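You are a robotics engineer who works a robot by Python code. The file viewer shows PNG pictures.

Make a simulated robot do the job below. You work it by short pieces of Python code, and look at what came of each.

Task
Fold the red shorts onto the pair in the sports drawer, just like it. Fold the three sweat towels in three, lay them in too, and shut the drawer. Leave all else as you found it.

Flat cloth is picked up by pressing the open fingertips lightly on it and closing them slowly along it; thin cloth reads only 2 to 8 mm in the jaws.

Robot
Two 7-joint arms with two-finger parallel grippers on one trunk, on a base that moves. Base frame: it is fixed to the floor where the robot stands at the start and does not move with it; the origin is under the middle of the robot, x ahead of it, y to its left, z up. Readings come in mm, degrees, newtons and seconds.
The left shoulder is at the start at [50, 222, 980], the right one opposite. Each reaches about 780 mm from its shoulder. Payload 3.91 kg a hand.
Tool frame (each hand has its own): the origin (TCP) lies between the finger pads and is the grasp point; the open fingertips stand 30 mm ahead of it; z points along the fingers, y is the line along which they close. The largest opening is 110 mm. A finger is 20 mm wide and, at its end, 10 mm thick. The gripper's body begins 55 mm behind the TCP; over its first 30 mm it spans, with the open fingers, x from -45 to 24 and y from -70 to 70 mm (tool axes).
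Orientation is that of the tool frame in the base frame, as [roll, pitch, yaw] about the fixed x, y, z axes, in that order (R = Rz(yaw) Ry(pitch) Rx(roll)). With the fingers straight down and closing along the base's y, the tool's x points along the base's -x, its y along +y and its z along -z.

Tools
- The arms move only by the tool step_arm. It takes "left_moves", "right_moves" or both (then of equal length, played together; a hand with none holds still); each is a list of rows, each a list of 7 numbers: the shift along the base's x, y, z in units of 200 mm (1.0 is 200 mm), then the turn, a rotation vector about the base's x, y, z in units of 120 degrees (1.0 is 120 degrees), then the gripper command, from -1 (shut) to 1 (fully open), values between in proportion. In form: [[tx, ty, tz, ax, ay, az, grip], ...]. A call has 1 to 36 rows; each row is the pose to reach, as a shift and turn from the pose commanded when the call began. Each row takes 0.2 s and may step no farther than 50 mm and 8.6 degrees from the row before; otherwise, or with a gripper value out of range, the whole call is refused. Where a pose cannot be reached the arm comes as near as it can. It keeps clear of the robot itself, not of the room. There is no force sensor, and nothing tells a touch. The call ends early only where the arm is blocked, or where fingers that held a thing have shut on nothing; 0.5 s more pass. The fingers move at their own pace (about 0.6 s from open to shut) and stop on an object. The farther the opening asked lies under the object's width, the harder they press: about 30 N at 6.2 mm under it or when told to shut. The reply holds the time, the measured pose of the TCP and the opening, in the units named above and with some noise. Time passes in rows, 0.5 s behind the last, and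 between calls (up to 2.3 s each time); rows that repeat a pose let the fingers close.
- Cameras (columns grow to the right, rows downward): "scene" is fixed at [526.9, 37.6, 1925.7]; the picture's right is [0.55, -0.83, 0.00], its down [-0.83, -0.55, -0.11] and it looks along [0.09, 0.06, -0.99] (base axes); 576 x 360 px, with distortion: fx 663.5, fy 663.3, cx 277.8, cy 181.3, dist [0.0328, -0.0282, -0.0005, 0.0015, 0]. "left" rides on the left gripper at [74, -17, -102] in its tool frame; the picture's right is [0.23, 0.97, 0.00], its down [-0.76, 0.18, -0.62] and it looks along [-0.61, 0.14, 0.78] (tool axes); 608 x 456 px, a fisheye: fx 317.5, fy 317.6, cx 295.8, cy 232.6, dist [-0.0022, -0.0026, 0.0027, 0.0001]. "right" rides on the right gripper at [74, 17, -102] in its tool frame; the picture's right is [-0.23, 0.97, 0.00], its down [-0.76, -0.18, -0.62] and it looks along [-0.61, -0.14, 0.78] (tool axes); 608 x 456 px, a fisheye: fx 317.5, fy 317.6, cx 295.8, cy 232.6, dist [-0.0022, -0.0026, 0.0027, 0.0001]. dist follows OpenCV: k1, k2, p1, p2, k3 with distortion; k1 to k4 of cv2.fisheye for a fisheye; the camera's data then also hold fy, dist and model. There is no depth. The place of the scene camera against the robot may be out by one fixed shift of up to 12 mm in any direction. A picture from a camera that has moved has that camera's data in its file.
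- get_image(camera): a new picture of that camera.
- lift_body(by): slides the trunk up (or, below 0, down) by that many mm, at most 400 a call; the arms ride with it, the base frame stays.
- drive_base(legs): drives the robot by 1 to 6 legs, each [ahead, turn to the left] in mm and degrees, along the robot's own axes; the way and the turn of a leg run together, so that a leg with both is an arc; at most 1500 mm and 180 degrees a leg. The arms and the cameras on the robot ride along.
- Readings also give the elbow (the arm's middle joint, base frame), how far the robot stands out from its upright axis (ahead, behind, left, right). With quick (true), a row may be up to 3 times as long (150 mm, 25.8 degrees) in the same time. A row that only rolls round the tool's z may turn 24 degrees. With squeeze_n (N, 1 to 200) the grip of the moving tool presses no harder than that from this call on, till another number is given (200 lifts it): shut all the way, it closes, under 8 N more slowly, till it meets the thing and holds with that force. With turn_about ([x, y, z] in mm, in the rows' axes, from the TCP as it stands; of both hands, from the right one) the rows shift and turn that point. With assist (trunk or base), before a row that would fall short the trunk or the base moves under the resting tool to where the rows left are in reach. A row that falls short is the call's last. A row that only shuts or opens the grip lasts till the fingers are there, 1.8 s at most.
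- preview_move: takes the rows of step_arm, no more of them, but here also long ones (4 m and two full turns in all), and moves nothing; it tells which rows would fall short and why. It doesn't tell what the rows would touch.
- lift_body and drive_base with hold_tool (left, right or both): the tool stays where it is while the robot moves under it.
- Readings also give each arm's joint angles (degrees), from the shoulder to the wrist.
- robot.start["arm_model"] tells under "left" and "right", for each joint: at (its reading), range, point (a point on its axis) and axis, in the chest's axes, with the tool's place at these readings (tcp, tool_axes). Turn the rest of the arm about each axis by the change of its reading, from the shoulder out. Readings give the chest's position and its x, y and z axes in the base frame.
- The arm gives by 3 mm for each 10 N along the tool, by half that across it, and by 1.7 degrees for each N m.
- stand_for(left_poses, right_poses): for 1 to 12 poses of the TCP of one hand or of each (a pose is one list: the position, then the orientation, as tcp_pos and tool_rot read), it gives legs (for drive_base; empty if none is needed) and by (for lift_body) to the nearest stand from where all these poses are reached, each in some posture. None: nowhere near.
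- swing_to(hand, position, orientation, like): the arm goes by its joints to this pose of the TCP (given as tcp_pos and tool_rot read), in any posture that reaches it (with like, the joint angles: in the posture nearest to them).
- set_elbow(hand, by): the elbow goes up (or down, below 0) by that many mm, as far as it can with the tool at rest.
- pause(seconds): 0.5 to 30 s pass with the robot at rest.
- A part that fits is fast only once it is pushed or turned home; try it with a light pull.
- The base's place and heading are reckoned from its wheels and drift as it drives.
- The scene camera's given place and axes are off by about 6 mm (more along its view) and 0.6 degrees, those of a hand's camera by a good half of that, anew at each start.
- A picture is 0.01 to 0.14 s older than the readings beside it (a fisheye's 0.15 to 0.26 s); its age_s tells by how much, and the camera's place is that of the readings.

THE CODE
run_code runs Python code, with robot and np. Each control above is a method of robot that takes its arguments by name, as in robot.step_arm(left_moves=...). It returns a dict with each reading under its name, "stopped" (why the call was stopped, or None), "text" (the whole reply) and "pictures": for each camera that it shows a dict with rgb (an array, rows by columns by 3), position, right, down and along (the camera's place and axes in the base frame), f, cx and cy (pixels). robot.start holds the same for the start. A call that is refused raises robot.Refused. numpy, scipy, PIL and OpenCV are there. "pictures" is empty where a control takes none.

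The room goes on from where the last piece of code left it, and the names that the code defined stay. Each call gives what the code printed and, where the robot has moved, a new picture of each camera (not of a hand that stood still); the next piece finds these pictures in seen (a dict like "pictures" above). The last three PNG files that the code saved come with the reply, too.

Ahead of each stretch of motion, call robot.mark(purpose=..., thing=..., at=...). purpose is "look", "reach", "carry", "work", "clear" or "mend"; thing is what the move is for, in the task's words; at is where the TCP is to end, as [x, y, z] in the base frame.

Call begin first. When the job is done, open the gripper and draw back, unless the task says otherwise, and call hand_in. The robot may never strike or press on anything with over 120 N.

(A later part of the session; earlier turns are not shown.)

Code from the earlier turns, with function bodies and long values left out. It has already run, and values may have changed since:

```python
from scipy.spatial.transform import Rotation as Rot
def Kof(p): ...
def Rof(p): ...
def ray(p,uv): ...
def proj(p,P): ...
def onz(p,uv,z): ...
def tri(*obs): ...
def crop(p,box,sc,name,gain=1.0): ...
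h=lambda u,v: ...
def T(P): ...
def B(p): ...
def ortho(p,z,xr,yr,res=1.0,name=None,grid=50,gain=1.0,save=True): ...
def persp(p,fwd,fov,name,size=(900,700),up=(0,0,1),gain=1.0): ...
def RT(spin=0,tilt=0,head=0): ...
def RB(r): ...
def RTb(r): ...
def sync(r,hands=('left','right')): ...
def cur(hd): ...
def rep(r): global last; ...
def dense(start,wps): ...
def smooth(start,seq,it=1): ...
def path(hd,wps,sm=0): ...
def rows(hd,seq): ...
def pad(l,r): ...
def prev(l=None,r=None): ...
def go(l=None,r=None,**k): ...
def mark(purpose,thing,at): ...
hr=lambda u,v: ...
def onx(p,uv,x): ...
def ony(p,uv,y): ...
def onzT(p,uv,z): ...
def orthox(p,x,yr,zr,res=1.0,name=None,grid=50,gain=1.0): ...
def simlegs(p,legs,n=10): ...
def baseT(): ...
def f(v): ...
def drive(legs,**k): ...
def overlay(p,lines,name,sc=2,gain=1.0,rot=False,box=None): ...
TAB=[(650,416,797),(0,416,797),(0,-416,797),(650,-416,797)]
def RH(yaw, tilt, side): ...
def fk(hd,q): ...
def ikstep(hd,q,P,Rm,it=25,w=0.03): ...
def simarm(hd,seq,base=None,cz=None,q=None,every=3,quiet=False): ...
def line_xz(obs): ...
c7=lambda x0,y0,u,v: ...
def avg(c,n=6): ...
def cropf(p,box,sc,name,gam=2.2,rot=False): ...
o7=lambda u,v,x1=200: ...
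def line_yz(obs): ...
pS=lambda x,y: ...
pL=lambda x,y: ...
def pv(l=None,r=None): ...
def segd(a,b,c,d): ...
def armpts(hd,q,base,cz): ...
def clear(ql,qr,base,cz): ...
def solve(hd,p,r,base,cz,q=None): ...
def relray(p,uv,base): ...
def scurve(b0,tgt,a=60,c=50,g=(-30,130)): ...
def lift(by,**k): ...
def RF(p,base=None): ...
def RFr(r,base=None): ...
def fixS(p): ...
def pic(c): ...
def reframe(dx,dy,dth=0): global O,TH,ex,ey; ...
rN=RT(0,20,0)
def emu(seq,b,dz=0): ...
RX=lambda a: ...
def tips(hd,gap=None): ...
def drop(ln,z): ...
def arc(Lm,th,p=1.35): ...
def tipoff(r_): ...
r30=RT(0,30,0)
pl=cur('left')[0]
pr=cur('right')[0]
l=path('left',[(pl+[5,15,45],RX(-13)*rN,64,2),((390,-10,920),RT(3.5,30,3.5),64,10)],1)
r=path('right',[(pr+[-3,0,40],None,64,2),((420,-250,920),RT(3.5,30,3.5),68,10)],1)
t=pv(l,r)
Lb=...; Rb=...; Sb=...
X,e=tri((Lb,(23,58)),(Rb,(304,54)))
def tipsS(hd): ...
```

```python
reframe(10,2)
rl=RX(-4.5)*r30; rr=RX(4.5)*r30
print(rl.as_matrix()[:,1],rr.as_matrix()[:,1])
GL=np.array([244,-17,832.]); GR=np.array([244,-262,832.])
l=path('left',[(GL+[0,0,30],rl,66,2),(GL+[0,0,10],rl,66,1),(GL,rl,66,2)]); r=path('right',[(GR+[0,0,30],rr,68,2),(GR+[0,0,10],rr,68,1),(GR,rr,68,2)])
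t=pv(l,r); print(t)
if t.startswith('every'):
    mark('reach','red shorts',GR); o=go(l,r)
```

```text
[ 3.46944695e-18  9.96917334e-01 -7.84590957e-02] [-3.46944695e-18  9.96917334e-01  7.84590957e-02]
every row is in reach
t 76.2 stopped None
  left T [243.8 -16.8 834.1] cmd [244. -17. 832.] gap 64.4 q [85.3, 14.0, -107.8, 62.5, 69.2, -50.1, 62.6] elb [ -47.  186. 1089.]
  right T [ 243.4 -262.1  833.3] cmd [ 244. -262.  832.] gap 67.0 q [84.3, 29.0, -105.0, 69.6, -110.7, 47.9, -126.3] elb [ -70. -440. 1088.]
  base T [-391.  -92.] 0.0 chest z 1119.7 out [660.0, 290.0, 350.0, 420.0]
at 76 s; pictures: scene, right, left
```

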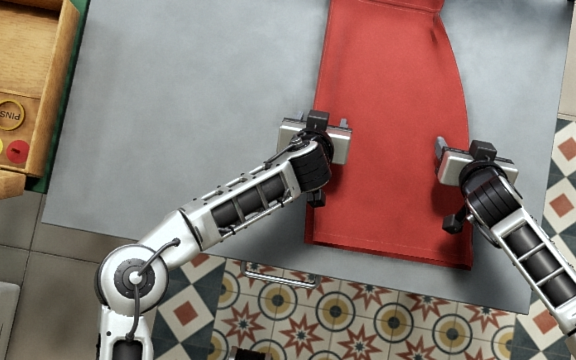

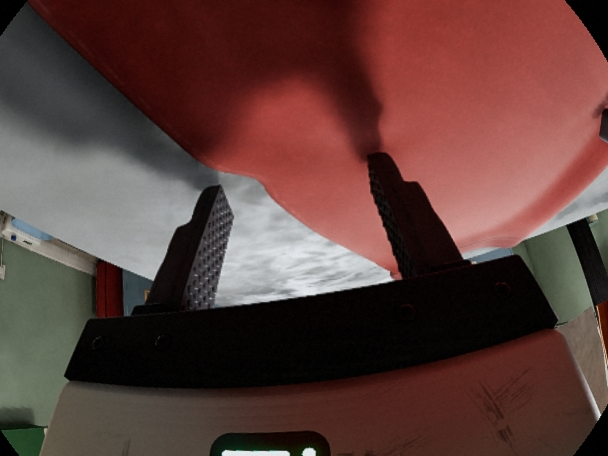

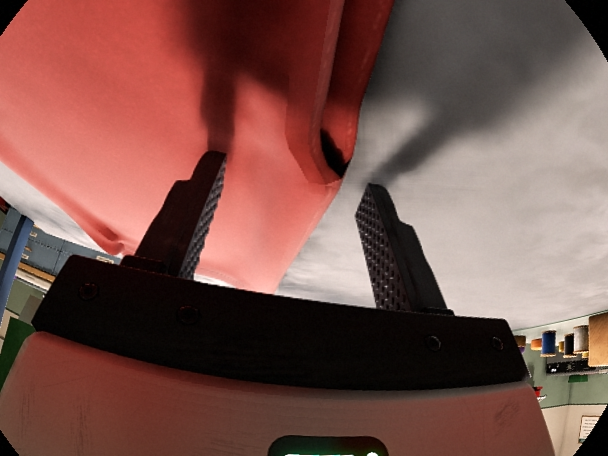

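```python
l=path('left',[(GL+[0,-25,0],None,13,8),(None,None,0,1)]); r=path('right',[(GR+[0,3,-0.8],None,61,1),(GR+[0,26,-0.5],None,13,7),(None,None,0,1)])
mark('work','red shorts',r[-1][0]); o=go(l,r)
```

```text
t 79.2 stopped None
  left T [244.  -41.7 835.5] cmd [244. -42. 832.] gap 9.7 q [84.6, 10.3, -106.9, 59.8, 68.4, -51.0, 63.8] elb [ -44.  167. 1086.]
  right T [ 243.  -236.2  833.5] cmd [ 244.  -236.   831.5] gap 8.6 q [84.1, 25.9, -104.9, 69.0, -112.2, 48.5, -123.2] elb [ -64. -424. 1086.]
  base T [-391.  -92.] 0.0 chest z 1119.6 out [660.0, 290.0, 330.0, 400.0]
at 79 s; pictures: scene, right, left
```

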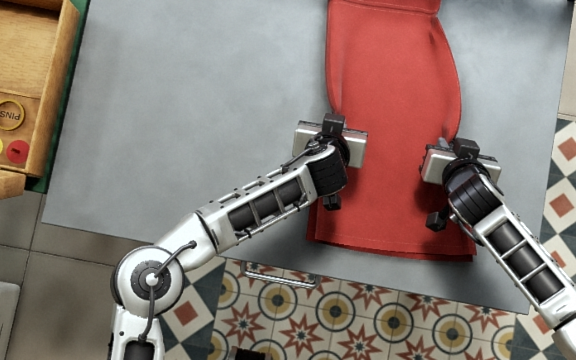

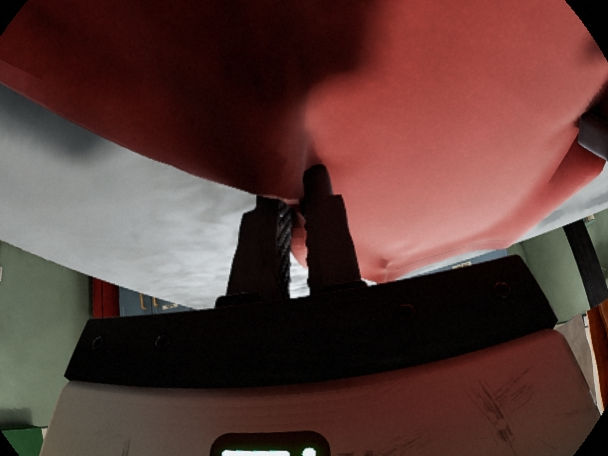

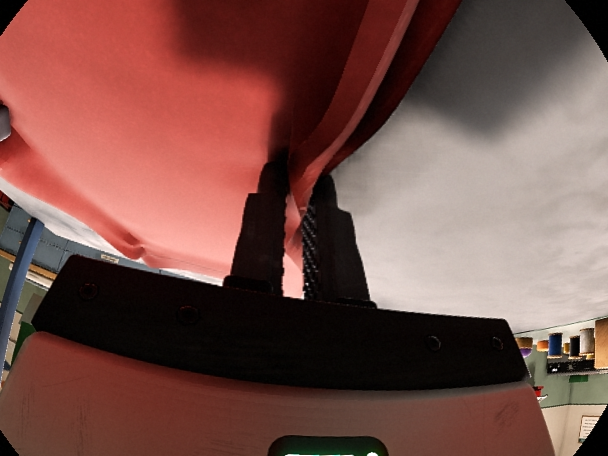

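```python
pl=cur('left')[0]; pr=cur('right')[0]
l=path('left',[(pl+[0,0,15],r30,0,1),(pl+[0,0,230],None,0,7),(pl+[0,0,255],None,0,2)]); r=path('right',[(pr+[0,0,15.5],r30,0,1),(pr+[0,0,230.5],None,0,7),(pr+[0,0,255.5],None,0,2)])
t=pv(l,r); print(t)
if t.startswith('every'):
    mark('work','red shorts',r[-1][0]); o=go(l,r)
    crop(pic('scene'),(280,0,576,300),3,'a.png',1.2)
```

```text
every row is in reach
t 81.7 stopped None
  left T [ 243.8  -42.3 1087. ] cmd [ 244.  -42. 1087.] gap 4.0 q [108.3, 8.5, -96.1, 56.7, 84.4, -77.0, 49.5] elb [ -56.  157. 1210.]
  right T [ 243.7 -236.2 1087. ] cmd [ 244. -236. 1087.] gap 7.6 q [108.2, 24.2, -95.2, 66.7, -96.0, 76.8, -136.4] elb [ -72. -415. 1204.]
  base T [-391.  -92.] 0.0 chest z 1118.6 out [660.0, 290.0, 310.0, 390.0]
at 82 s; pictures: scene, right, left, a.png
```

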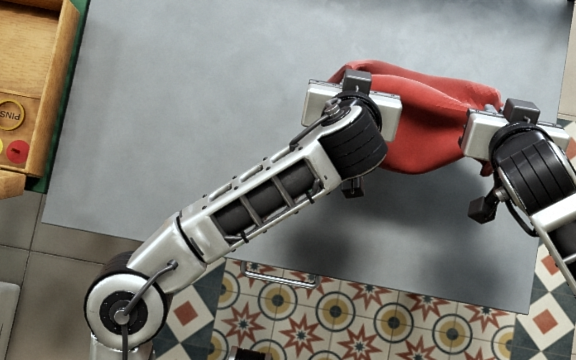

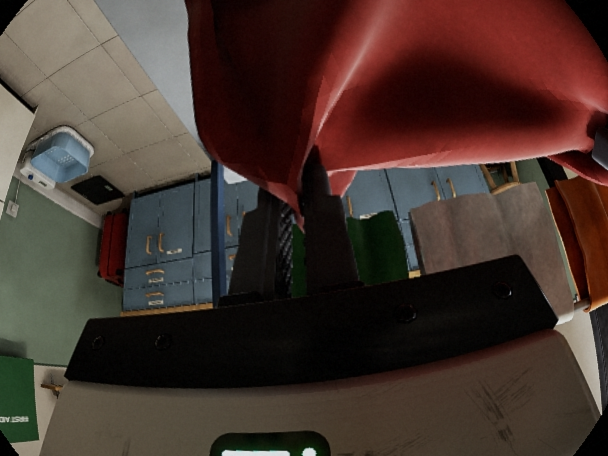

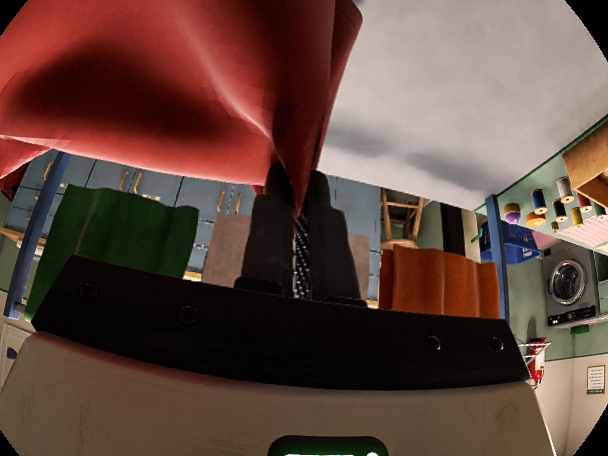

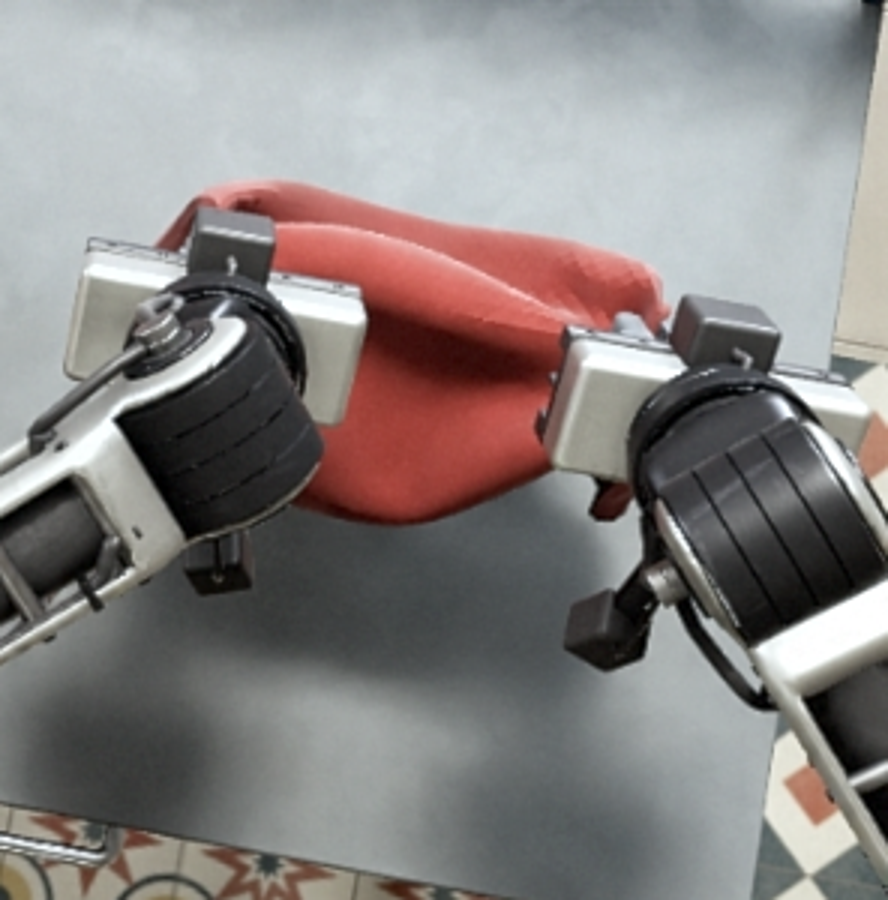

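```python
Lc=avg('left',3);Rc=avg('right',3)
cropf(Lc,(0,0,420,260),3,'a.png',1.7,True); cropf(Rc,(170,0,608,260),3,'b.png',1.9,True)
for p,uv in((Lc,(300,220)),(Rc,(303,228))): print(ony(p,[uv],-42 if p is Lc else -236).round())
```

```text
[[ 236.  -42. 1089.]]
[[ 269. -236. 1079.]]
at 85 s; pictures: a.png, b.png
```

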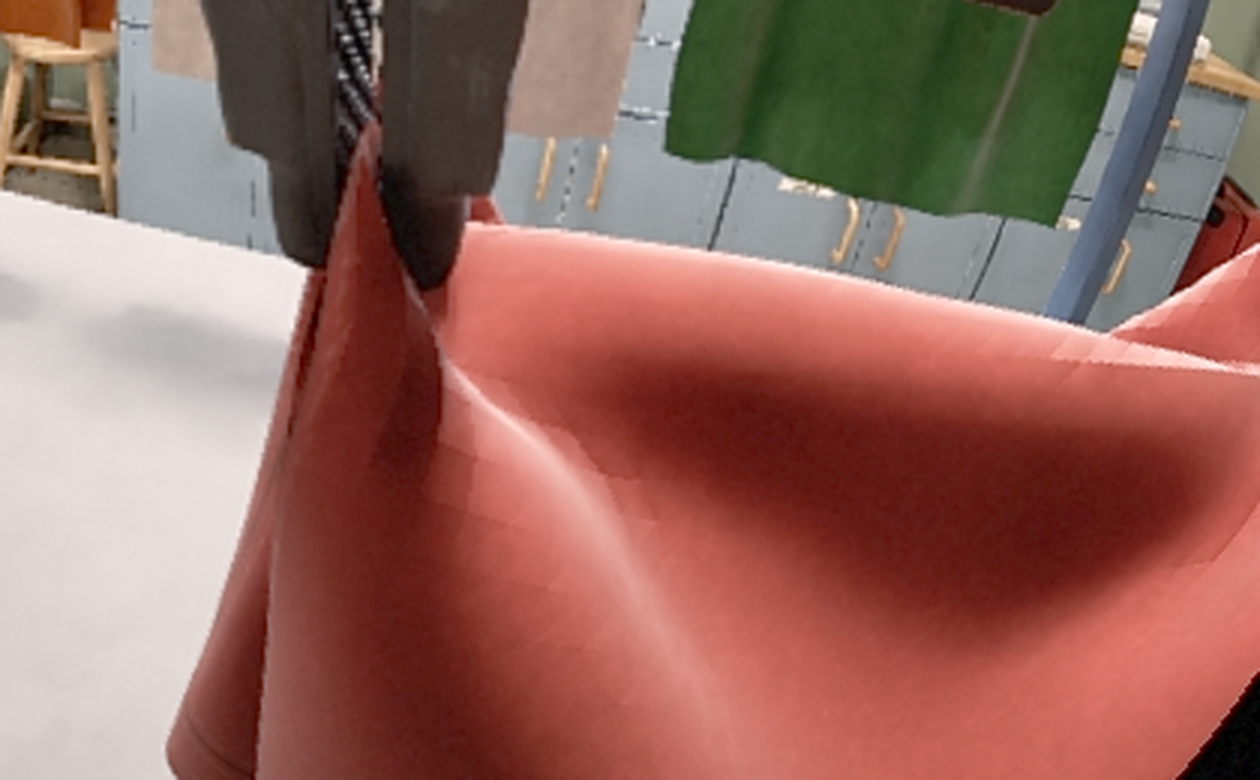

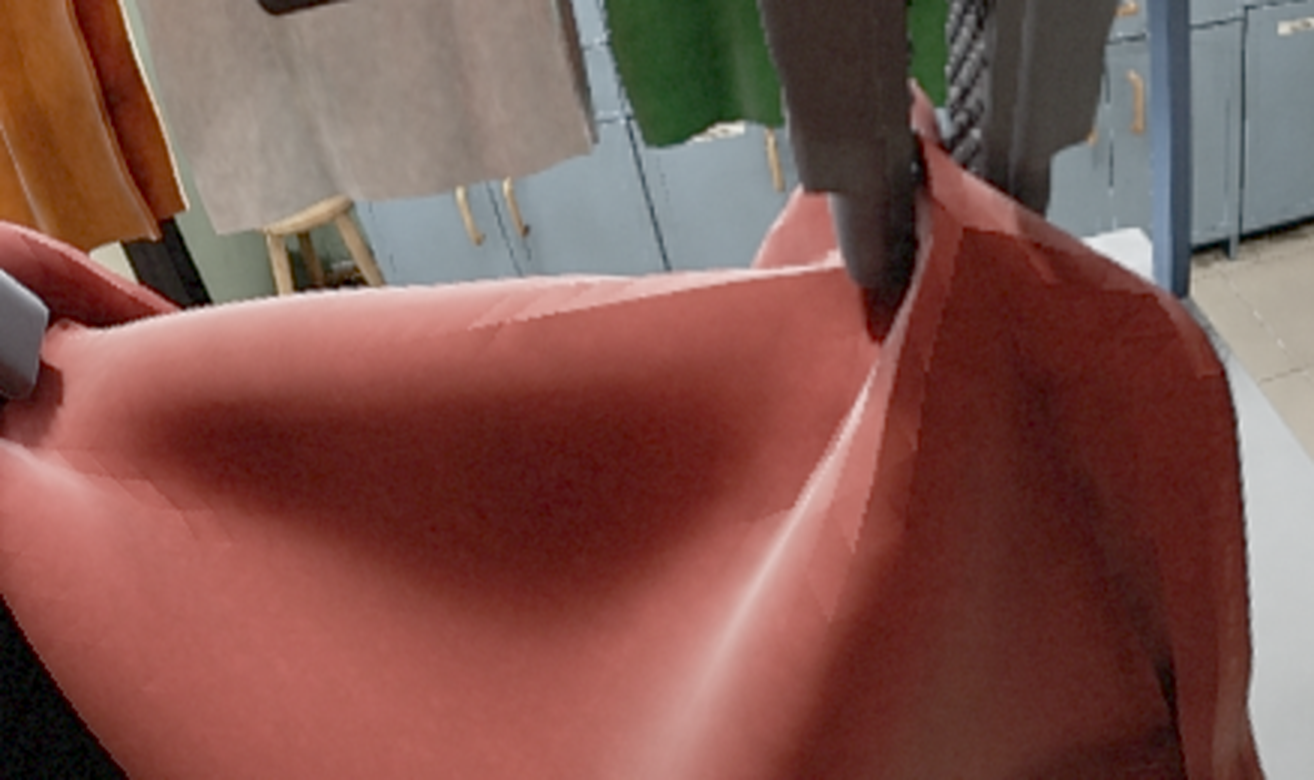

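```python
PL=cur('left')[0]+tipoff(r30); PR=cur('right')[0]+tipoff(r30); print(PL,PR)
rl=RX(-30)*r30; rr=RX(30)*r30
PL2=PL+[-10,7,-5]; PR2=PR+[-10,-7,-5]
def pin(P,r_,g=0): return (np.array(P,float)-tipoff(r_),r_,g)
def pinpath(P0,r0,wps):
    return [pin(p,r_,g) for p,r_,g in dense((np.array(P0,float),r0,wps[0][2]),wps)]
l=pinpath(PL,r30,[(PL2,rl,0,5)]); r=pinpath(PR,r30,[(PR2,rr,0,5)])
t=pv(l,r); print(t)
if t.startswith('every'):
    mark('work','red shorts',r[-1][0]); o=go(l,r)
```

```text
[ 257.         -42.        1064.4833395] [ 257.        -236.        1064.4833395]
every row is in reach
t 86.6 stopped None
  left T [ 233.8  -23.8 1078.9] cmd [ 234.   -23.7 1079. ] gap 4.0 q [99.9, 27.0, -86.3, 73.0, 91.6, -59.5, 56.1] elb [ -70.  250. 1168.]
  right T [ 233.5 -254.1 1079. ] cmd [ 234.  -254.3 1079. ] gap 7.2 q [99.1, 39.9, -85.1, 75.6, -82.7, 60.7, -135.8] elb [-100. -488. 1159.]
  base T [-391.  -92.] 0.0 chest z 1119.5 out [650.0, 290.0, 400.0, 460.0]
at 87 s; pictures: scene, right, left
```

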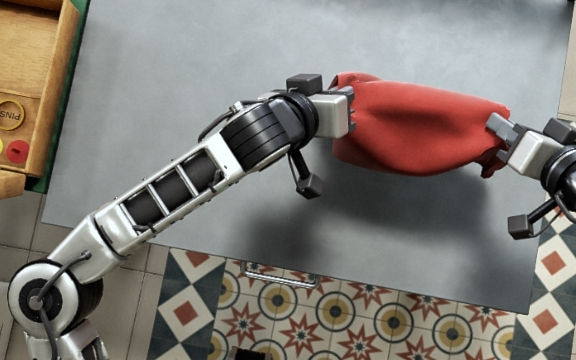

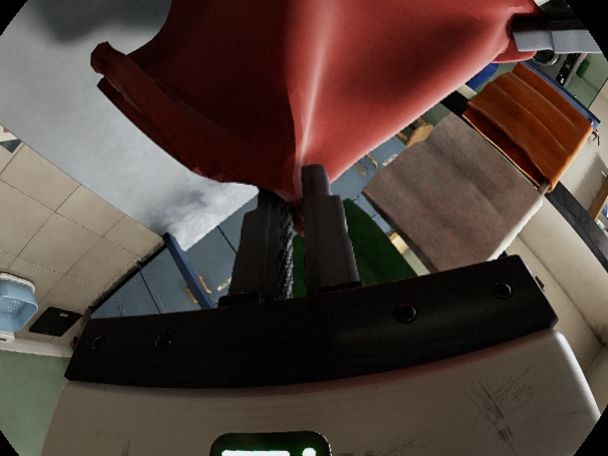

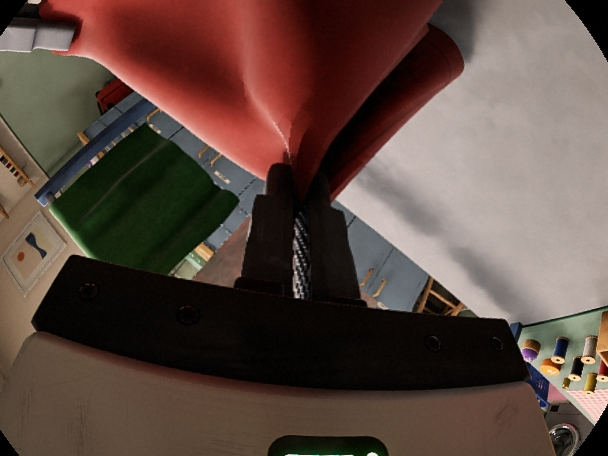

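```python
def lay(sg,y0,y1):
    R_=lambda a,t:RX(-sg*a)*RT(0,t,0)
    wps=[((224,y1,1010),R_(40,30),0,3),((130,y1,950),R_(40,33),0,5),((40,y1,872),R_(36,38),0,6),((-15,y1,826),R_(30,42),0,4),((-28,y1,818),R_(30,42),0,2)]
    seq=dense((np.array([247,y0,1059.5]),R_(30,30),0),wps); seq=smooth((np.array([247,y0,1059.5]),R_(30,30),0),seq,1)
    return [pin(*q) for q in seq]
l=lay(1,-35,-29); r=lay(-1,-243,-249)
t=pv(l,r); print(t)
if t.startswith('every'):
    mark('work','red shorts',r[-1][0]); o=go(l,r)
    ortho(pic('scene'),815,(-150,450),(-450,150),0.7,'a.png')
```

```text
every row is in reach
t 92.8 stopped None
  left T [-46.1 -21.9 836.1] cmd [-45.4 -19.3 834.7] gap 4.0 q [56.8, 47.0, -101.1, 138.4, -0.6, -68.2, 119.7] elb [-159.  337.  996.]
  right T [ -46.6 -256.9  835.3] cmd [ -45.4 -258.7  834.7] gap 7.2 q [-11.4, 55.8, -26.1, 141.4, -163.9, 50.4, -107.2] elb [-355. -553.  944.]
  base T [-391.  -92.] 0.0 chest z 1118.7 out [370.0, 290.0, 490.0, 530.0]
at 93 s; pictures: scene, right, left, a.png
```

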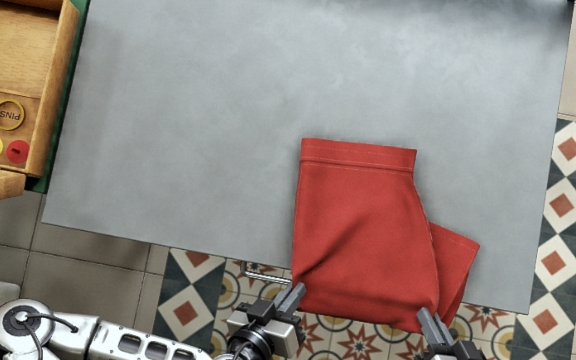

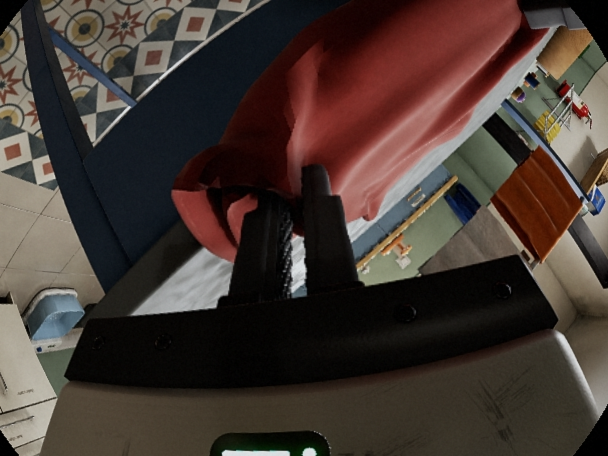

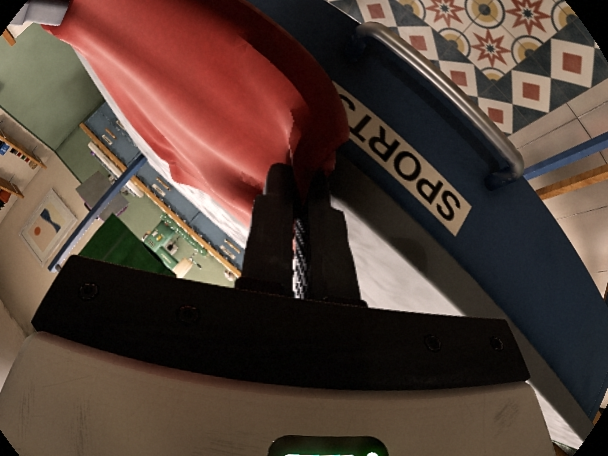

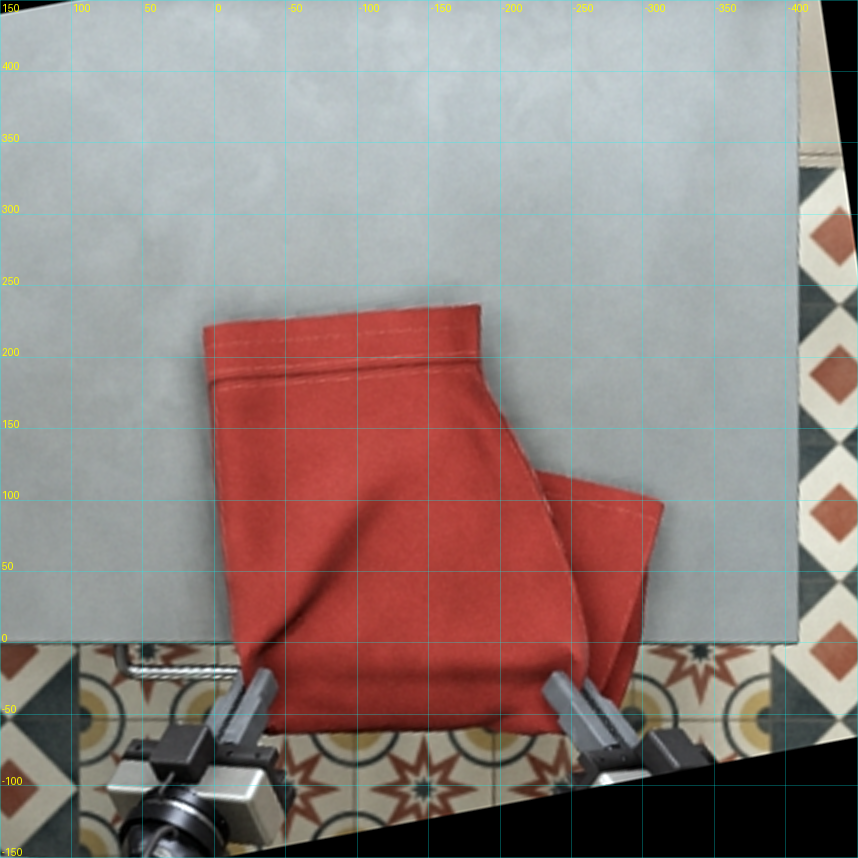

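```python
pl,rl,_=cur('left'); pr,rr,_=cur('right')
zl=rl.as_matrix()[:,2]; zr=rr.as_matrix()[:,2]
l=path('left',[(pl+[0,-2,0],None,10,1),(pl+[0,6,0]-zl*6,None,36,2),(pl+[0,10,0]-zl*45,None,44,2)])
t=pv(l); print(t)
if t.startswith('every'):
    mark('clear','red shorts',l[-1][0]); o=go(l)
    ortho(pic('scene'),815,(-150,450),(-450,150),0.7,'a.png')
```

```text
left hand would fall short: row 5 (row 5: joint 4 at its end (1 is at the shoulder); short by 22.0 mm and 0.0 degrees; the last pose is in reach with the trunk moved by 50.0 mm; with assist the robot looks for a place from which the rows are in reach)
at 93 s; pictures: scene
```

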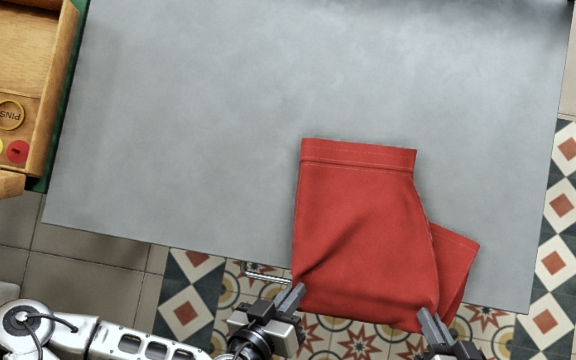

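```python
l=path('left',[(pl+[0,-2,0],None,10,1),(pl+[0,5,3],None,34,2),(pl+[5,22,42],RX(-25)*RT(0,22,0),44,3)])
t=pv(l); print(t)
if t.startswith('every'):
    mark('clear','red shorts',l[-1][0]); o=go(l)
    ortho(pic('scene'),815,(-150,450),(-450,150),0.7,'a.png')
```

```text
every row is in reach
t 94.4 stopped None
  left T [-40.9   2.6 876.5] cmd [-40.4   2.7 876.7] gap 43.9 q [77.3, 53.7, -97.7, 137.9, 48.0, -59.3, 98.1] elb [-152.  361. 1074.]
  right T [ -45.8 -258.7  834.5] cmd [ -45.4 -258.7  834.7] gap 7.2 q [-11.4, 55.7, -26.0, 141.3, -164.1, 50.9, -107.1] elb [-355. -553.  943.]
  base T [-391.  -92.] 0.0 chest z 1118.5 out [370.0, 290.0, 510.0, 530.0]
at 94 s; pictures: scene, left, a.png
```

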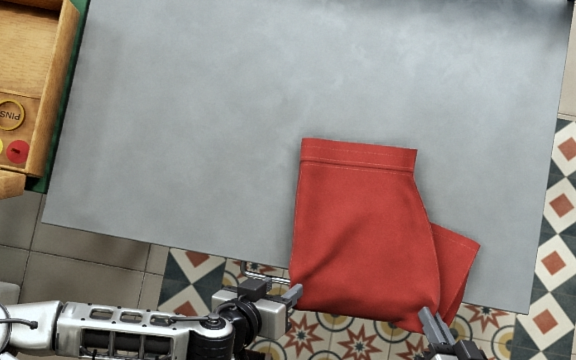

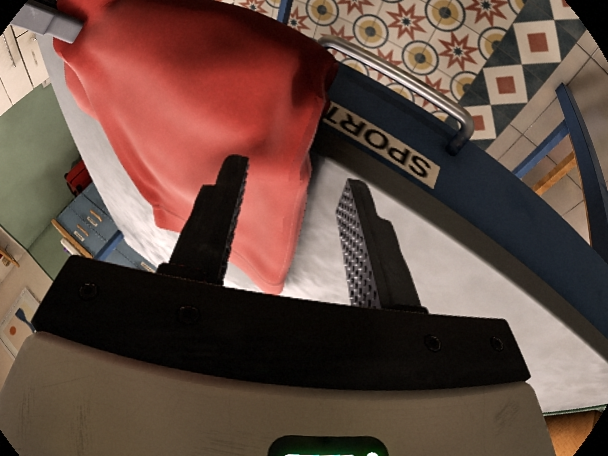

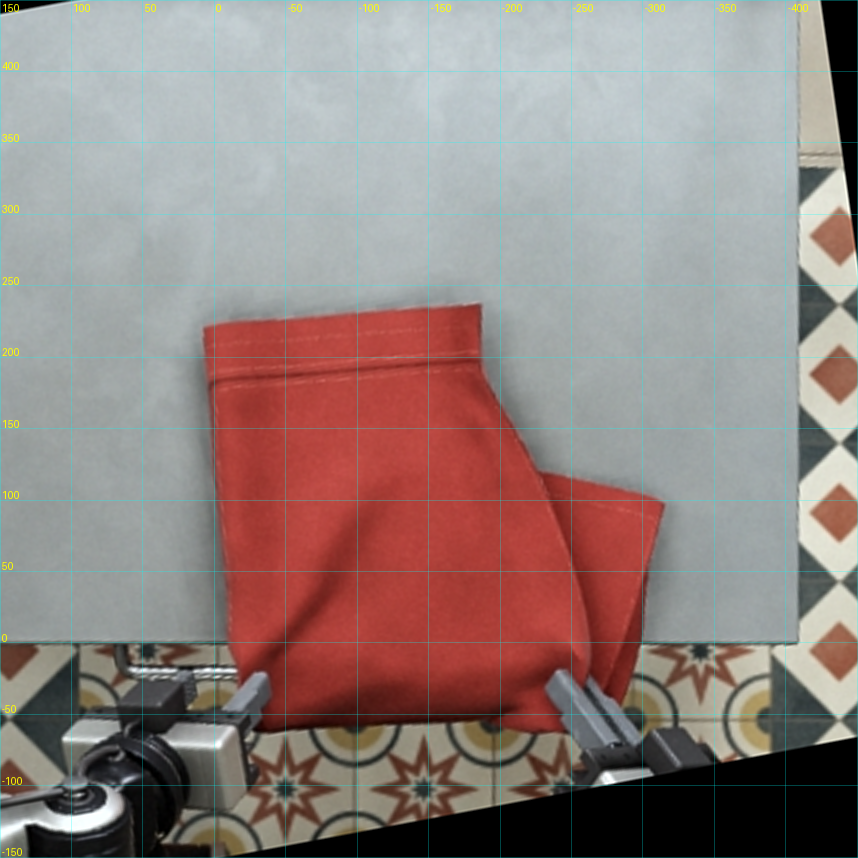

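```python
Ld0=pic('left')
r=path('right',[(pr+[0,-8,2],None,34,2),(pr+[0,-30,42],RX(25)*RT(0,26,0),44,3)])
t=pv(r=r); print(t)
if t.startswith('every'):
    mark('clear','red shorts',r[-1][0]); o=go(r=r)
    Sd=avg('scene',2); Ld=avg('left',2); Rd=avg('right',2)
    ortho(Sd,815,(-150,450),(-450,150),0.7,'a.png')
    cropf(Ld,(20,0,500,310),2,'b.png',1.5,True); cropf(Rd,(100,0,608,310),2,'c.png',1.6,True)
```

```text
every row is in reach
t 95.8 stopped None
  left T [-41.    2.5 876.2] cmd [-40.4   2.7 876.7] gap 43.9 q [77.2, 53.7, -97.7, 137.9, 47.8, -59.3, 98.2] elb [-153.  361. 1073.]
  right T [ -46.1 -289.   876.5] cmd [ -45.4 -288.7  876.7] gap 44.3 q [7.3, 69.7, -24.3, 141.4, -125.0, 61.8, -116.7] elb [-305. -589. 1011.]
  base T [-391.  -92.] 0.0 chest z 1118.5 out [370.0, 290.0, 510.0, 570.0]
at 96 s; pictures: scene, right, a.png, b.png, c.png
```

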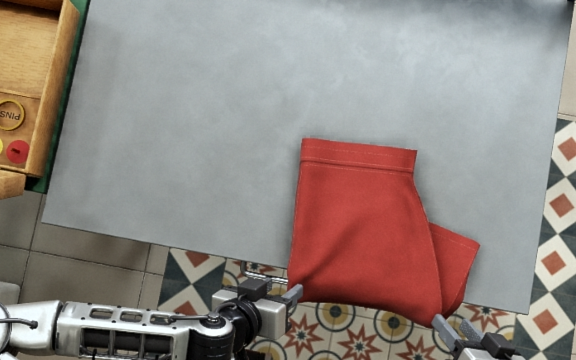

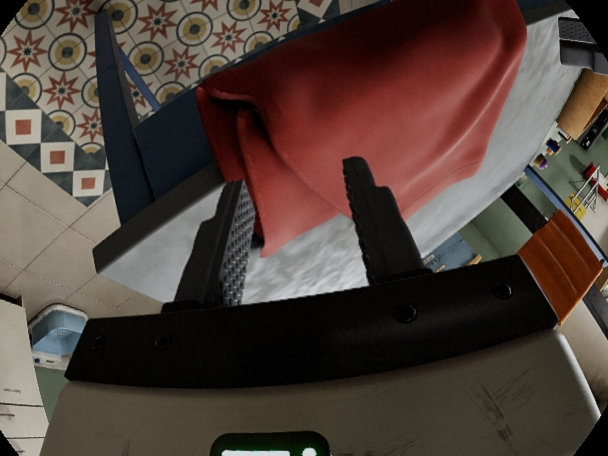

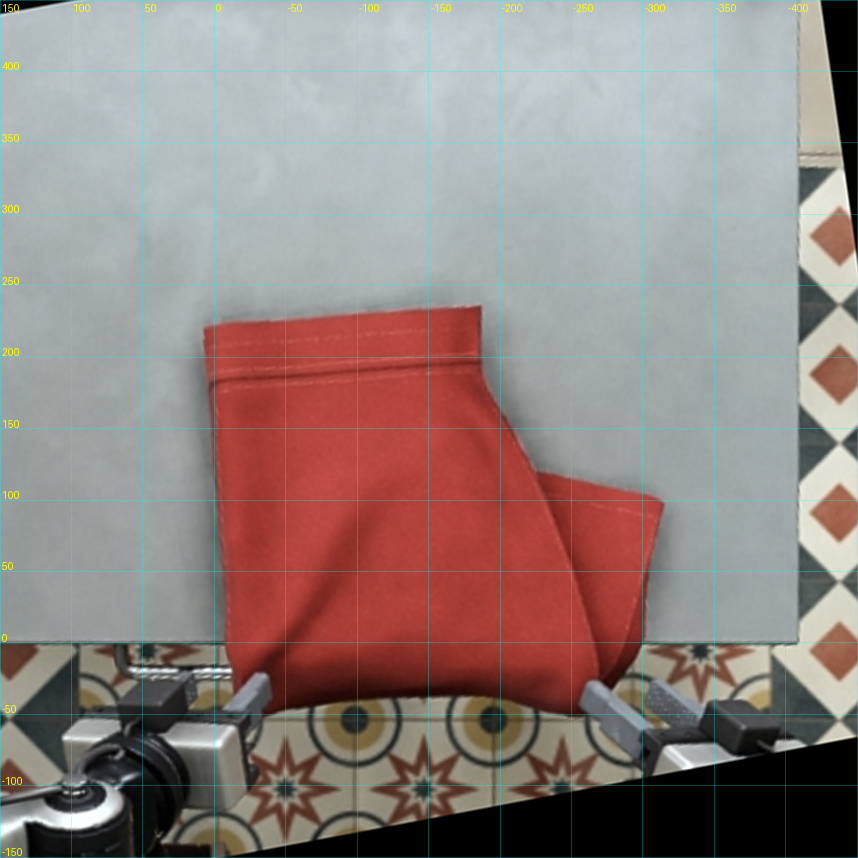

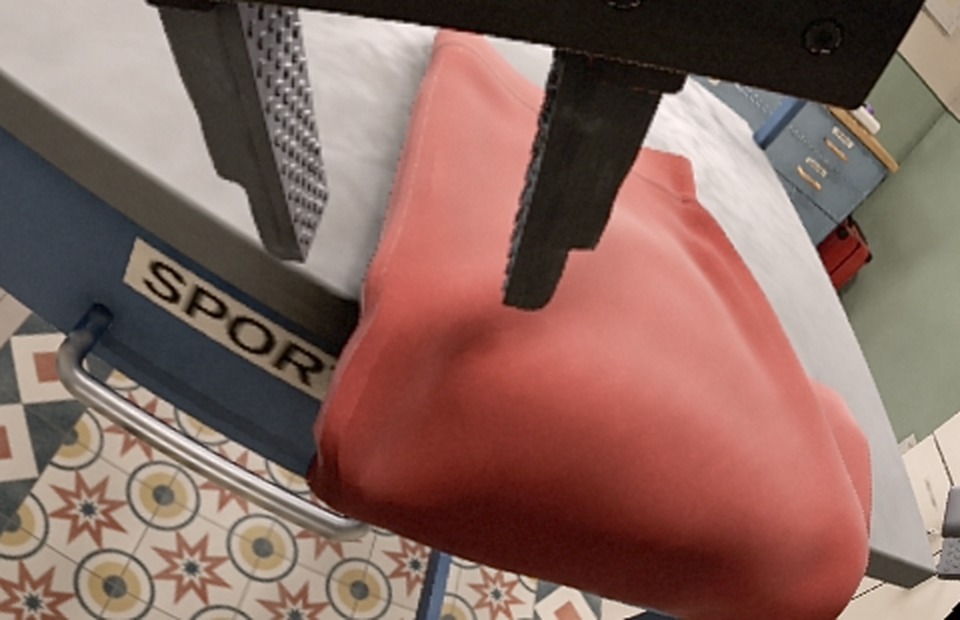

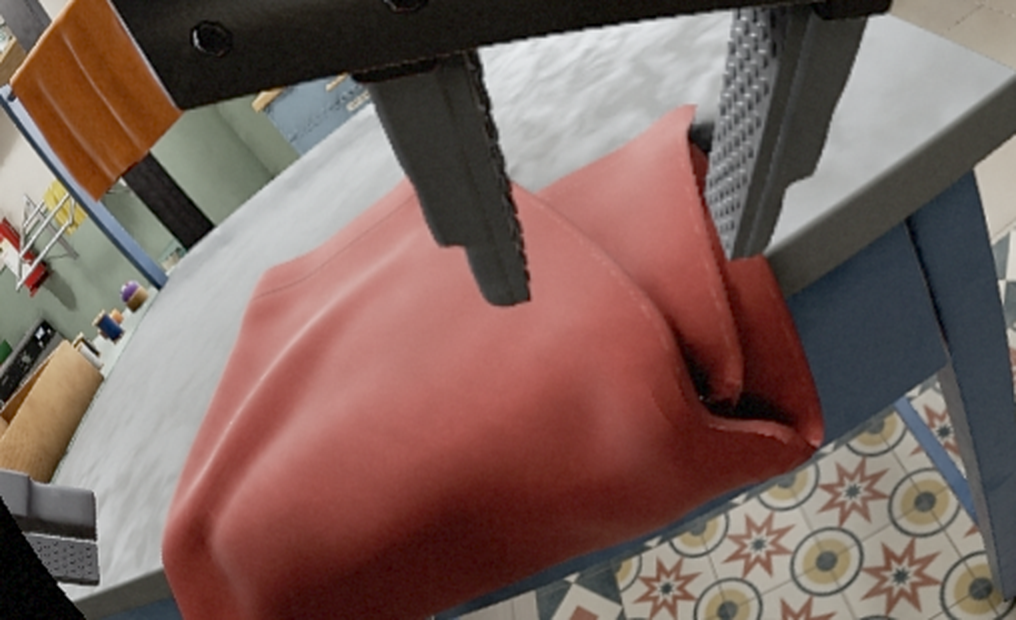

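```python
print('cams',T(Ld['position']).round(),T(Rd['position']).round())
rc=lambda u,v:(608-u/2-.5,310-v/2-.5); lc=lambda u,v:(500-u/2-.5,310-v/2-.5)
for y in(-285,-295,-305): print('R corner',ony(Rd,[rc(820,440),rc(765,258),rc(735,400),rc(690,415)],y).round().tolist())
for y in(-10,-20,-30): print('L end',ony(Ld,[lc(312,480),lc(360,305),lc(340,520)],y).round().tolist())
for x in(-15,-30,-45): print('low silhouette',onx(Rd,[rc(780,468),rc(650,528),rc(500,592)],x).round().tolist(),onx(Ld,[lc(400,537),lc(550,580),lc(680,612)],x).round().tolist())
print('table edge',onzT(Rd,[rc(800,240),rc(1010,75)],800).round(),onzT(Ld,[lc(20,85),lc(330,287)],800).round())
print('handle',onzT(Ld,[lc(70,365),lc(200,470)],702).round())
crop(Rd,(170,50,330,280),4,'a.png',2.0)
```

```text
cams [-147.   15.  944.] [-157. -298.  937.]
R corner [[65.0, -285.0, 577.0], [-387.0, -285.0, 1144.0], [-83.0, -285.0, 845.0], [-112.0, -285.0, 882.0]]
R corner [[-104.0, -295.0, 852.0], [-211.0, -295.0, 986.0], [-139.0, -295.0, 915.0], [-146.0, -295.0, 924.0]]
R corner [[-273.0, -305.0, 1127.0], [-35.0, -305.0, 828.0], [-195.0, -305.0, 986.0], [-180.0, -305.0, 966.0]]
L end [[-89.0, -10.0, 840.0], [-22.0, -10.0, 820.0], [-106.0, -10.0, 863.0]]
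L end [[-66.0, -20.0, 799.0], [27.0, -20.0, 771.0], [-90.0, -20.0, 832.0]]
L end [[-44.0, -30.0, 758.0], [76.0, -30.0, 723.0], [-74.0, -30.0, 800.0]]
low silhouette [[-15.0, -270.0, 703.0], [-15.0, -210.0, 708.0], [-15.0, -128.0, 707.0]] [[-15.0, -94.0, 692.0], [-15.0, -170.0, 706.0], [-15.0, -257.0, 713.0]]
low silhouette [[-30.0, -273.0, 728.0], [-30.0, -219.0, 733.0], [-30.0, -146.0, 731.0]] [[-30.0, -81.0, 721.0], [-30.0, -149.0, 733.0], [-30.0, -226.0, 740.0]]
low silhouette [[-45.0, -276.0, 753.0], [-45.0, -228.0, 757.0], [-45.0, -164.0, 756.0]] [[-45.0, -69.0, 749.0], [-45.0, -128.0, 760.0], [-45.0, -195.0, 766.0]]
table edge [[  -5. -319.  800.]
 [   2. -418.  800.]] [[ -3. 124. 800.]
 [ -2.  -3. 800.]]
handle [[-25.  68. 702.]
 [-34.   0. 702.]]
at 96 s; pictures: a.png
```

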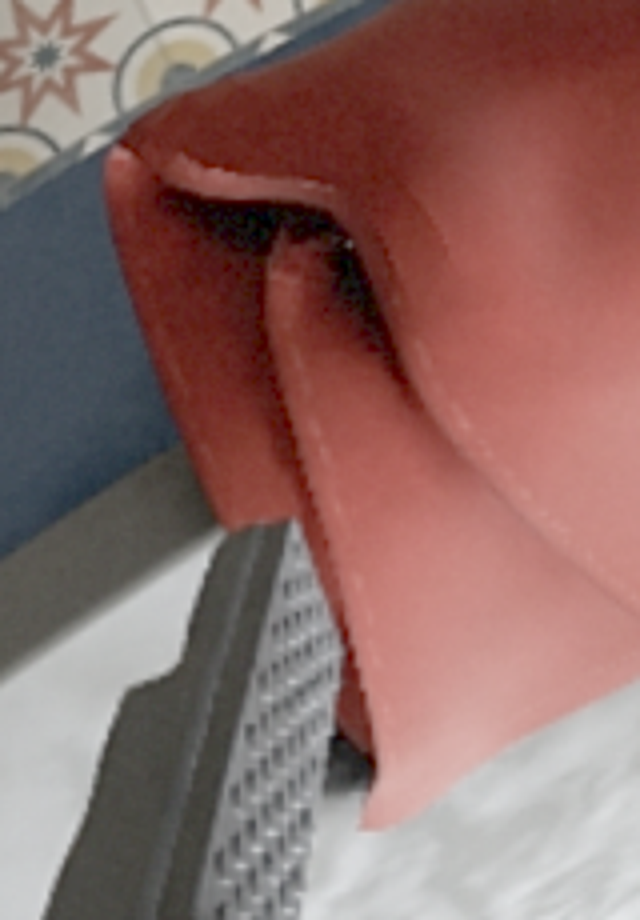

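```python
RY=lambda a:Rot.from_euler('y',a,degrees=True)
RZ=lambda a:Rot.from_euler('z',a,degrees=True)
def RW(sg,roll=12,lean=4.5,hd=4):   # closing along x, wrists apart, far finger lower
    return RZ(hd)*RY(lean)*RX(-sg*roll)*RT(-90,0,0)
wl,wr=RW(1),RW(-1); print(wl.as_matrix().round(2))
WL=np.array([225+14-30,-25,801.]); WR=np.array([234+14-30,-165,801.])
def tipTCP(P,r_): 
    M=r_.as_matrix(); z=M[:,2]; x=M[:,0]
    return np.array(P)-z*30+np.array([0,0,10*abs(x[2])])
gl,gr=tipTCP(WL,wl),tipTCP(WR,wr); print(gl,gr)
bb=(-291,-92,0)
l0=path('left',[(gl+[-100,0,75],wl,60,None)]); r0=path('right',[(gr+[-100,0,75],wr,60,None)])
l0=path('left',[(gl+[-100,0,75],wl,60,max(len(l0),len(r0)))]); r0=path('right',[(gr+[-100,0,75],wr,60,len(l0))])
def dr(g,w,sg):
    w2=RW(sg,12,0,0)
    return [(g,w,60),(g+[-25,0,0],w,0),(g+[-50,0,150],w2,0),(g+[-70,0,300],w2,0),(g+[-100,0,465],w2,0),(np.array([45,g[1],1275]),w2,0),(np.array([140,g[1],1180]),w2,0),(np.array([235,g[1],1085]),w2,0),(np.array([130,g[1],980]),w2,0),(np.array([8,g[1],845]),w2,0)]
print(len(l0),pv(l0+emu(dr(gl,wl,1),bb),r0+emu(dr(gr,wr,-1),bb)))
simarm('right',r0+emu(dr(gr,wr,-1),bb),every=2);simarm('left',l0+emu(dr(gl,wl,1),bb),every=2)
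```

```text
[[-0.08  0.99 -0.06]
 [ 0.97  0.07 -0.21]
 [-0.21 -0.08 -0.98]]
[210.86163332 -18.61724022 832.32667663] [ 220.7318245  -171.06155392  832.32667663]
12 every row is in reach
0 [ -32. -279.  879.] [  17.   61.  -30.  139. -126.   73. -110.] err 0 0 elb [-279. -570.  978.]
2 [  -4. -259.  884.] [  33.   52.  -40.  131. -125.   86.  -94.] err 0 0 elb [-222. -539.  963.]
4 [  24. -240.  889.] [  46.   45.  -49.  122. -120.   92.  -79.] err 0 0 elb [-171. -513.  975.]
6 [  52. -220.  895.] [  58.   39.  -58.  111. -114.   93.  -66.] err 0 0 elb [-131. -489.  999.]
8 [  79. -200.  900.] [  67.   33.  -66.   97. -106.   93.  -55.] err 0 0 elb [ -99. -462. 1026.]
10 [ 107. -181.  905.] [ 75.  27. -72.  83. -97.  92. -47.] err 0 0 elb [ -74. -431. 1052.]
12 [ 121. -171.  832.] [ 72.  22. -79.  71. -95.  83. -47.] err 0 0 elb [ -70. -408. 1034.]
14 [  71. -171.  982.] [ 87.  31. -77.  94. -86.  91. -27.] err 0 0 elb [ -76. -452. 1109.]
16 [  21. -171. 1297.] [135.  19. -89.  61. -49. 112. -34.] err 0 0 elb [-136. -391. 1321.]
18 [  40. -171. 1180.] [126.  28. -94.  83. -53.  96. -30.] err 0 0 elb [-118. -435. 1276.]
20 [  30. -171.  980.] [ 108.   35. -103.  105.  -72.   73.  -23.] err 0 0 elb [ -96. -468. 1193.]
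21 [ -92. -171.  845.] [  95.   38. -115.  130. -103.   59.    4.] err 0 0 elb [ -94. -481. 1130.]
0 [-28.   1. 879.] [ 79.  54. -97. 134.  56. -57.  85.] err 0 0 elb [-152.  358. 1079.]
2 [ -3.  -3. 884.] [ 81.  51. -95. 125.  69. -56.  60.] err 0 0 elb [-141.  349. 1085.]
4 [ 23.  -6. 889.] [ 82.  47. -92. 116.  81. -59.  36.] err 0 0 elb [-125.  334. 1087.]
6 [ 48. -10. 895.] [ 82.  42. -90. 106.  89. -65.  15.] err 0 0 elb [-108.  314. 1087.]
8 [ 73. -13. 900.] [ 83.  36. -88.  96.  93. -72.  -5.] err 0 0 elb [ -89.  288. 1088.]
10 [ 98. -17. 905.] [ 84.  29. -87.  85.  95. -79. -24.] err 0 0 elb [ -72.  258. 1092.]
12 [111. -19. 832.] [ 78.  24. -90.  76.  91. -75. -36.] err 0 0 elb [ -68.  235. 1058.]
14 [ 61. -19. 982.] [ 92.  32. -83.  97.  98. -87. -25.] err 0 0 elb [ -78.  271. 1129.]
16 [  11.  -19. 1297.] [ 132.   19.  -82.   64.  128. -114.  -29.] err 0 0 elb [-127.  207. 1312.]
18 [  40.  -19. 1180.] [ 120.   27.  -86.   82.  121. -100.  -27.] err 0 0 elb [-104.  246. 1258.]
20 [ 30. -19. 980.] [101.  35. -94. 105. 103. -78. -21.] err 0 0 elb [ -89.  284. 1165.]
21 [-92. -19. 845.] [  87.   39. -107.  130.   75.  -65.    3.] err 0 0 elb [ -97.  301. 1098.]
at 96 s; pictures: scene
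```

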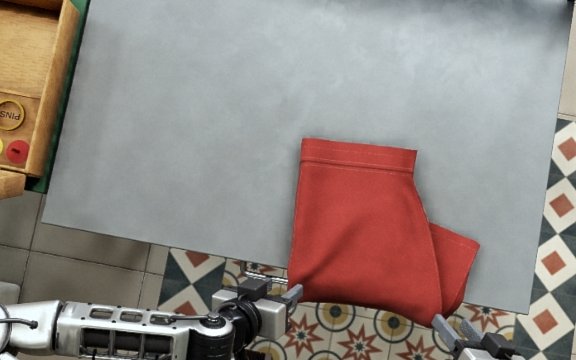

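```python
mark('mend','red shorts',gr)
o=go(l0,r0)
o=drive([[100,0]])
Se=avg('scene',2); Le=pic('left'); Re=pic('right')
def tips2(hd,x=0):
    p,r_,g=cur(hd); M=r_.as_matrix(); return [[p+M@np.array([a,s*(g/2+b),30]) for a,b in((-10,0),(10,0),(10,10),(-10,10),(-10,0))] for s in(1,-1)]
overlay(Se,tips2('left')+tips2('right')+[TAB],'a.png',sc=4,box=(240,80,520,340))
ortho(Le,808,(-50,400),(-350,150),0.7,'b.png'); ortho(Re,808,(-50,400),(-350,150),0.7,'c.png',gain=1.3)
```

```text
t 99.5 stopped None
  left T [111.9 -18.3 906.7] cmd [110.9 -18.6 907.3] gap 59.0 q [91.0, 25.4, -96.7, 79.4, 102.5, -76.0, -33.4] elb [ -62.  242. 1121.]
  right T [ 120.9 -171.2  907.7] cmd [ 120.7 -171.1  907.3] gap 60.1 q [66.4, 19.2, -55.5, 75.6, -107.2, 102.5, -45.3] elb [ -70. -394. 1015.]
  base T [-391.  -92.] 0.0 chest z 1119.1 out [580.0, 290.0, 400.0, 380.0]
t 100.9 stopped None
  left T [210.6 -18.4 906.5] cmd [210.6 -18.4 906.5] gap 59.0 q [91.0, 25.4, -96.7, 79.5, 102.5, -76.0, -33.3] elb [  37.  243. 1121.]
  right T [ 220.2 -171.   907.3] cmd [ 220.2 -171.   907.3] gap 60.1 q [66.4, 19.1, -55.5, 75.5, -107.2, 102.5, -45.3] elb [  28. -393. 1015.]
  base T [-290.  -90.] 0.2 chest z 1119.1 out [580.0, 290.0, 400.0, 380.0]
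at 101 s; pictures: scene, right, left, a.png, b.png, c.png
```

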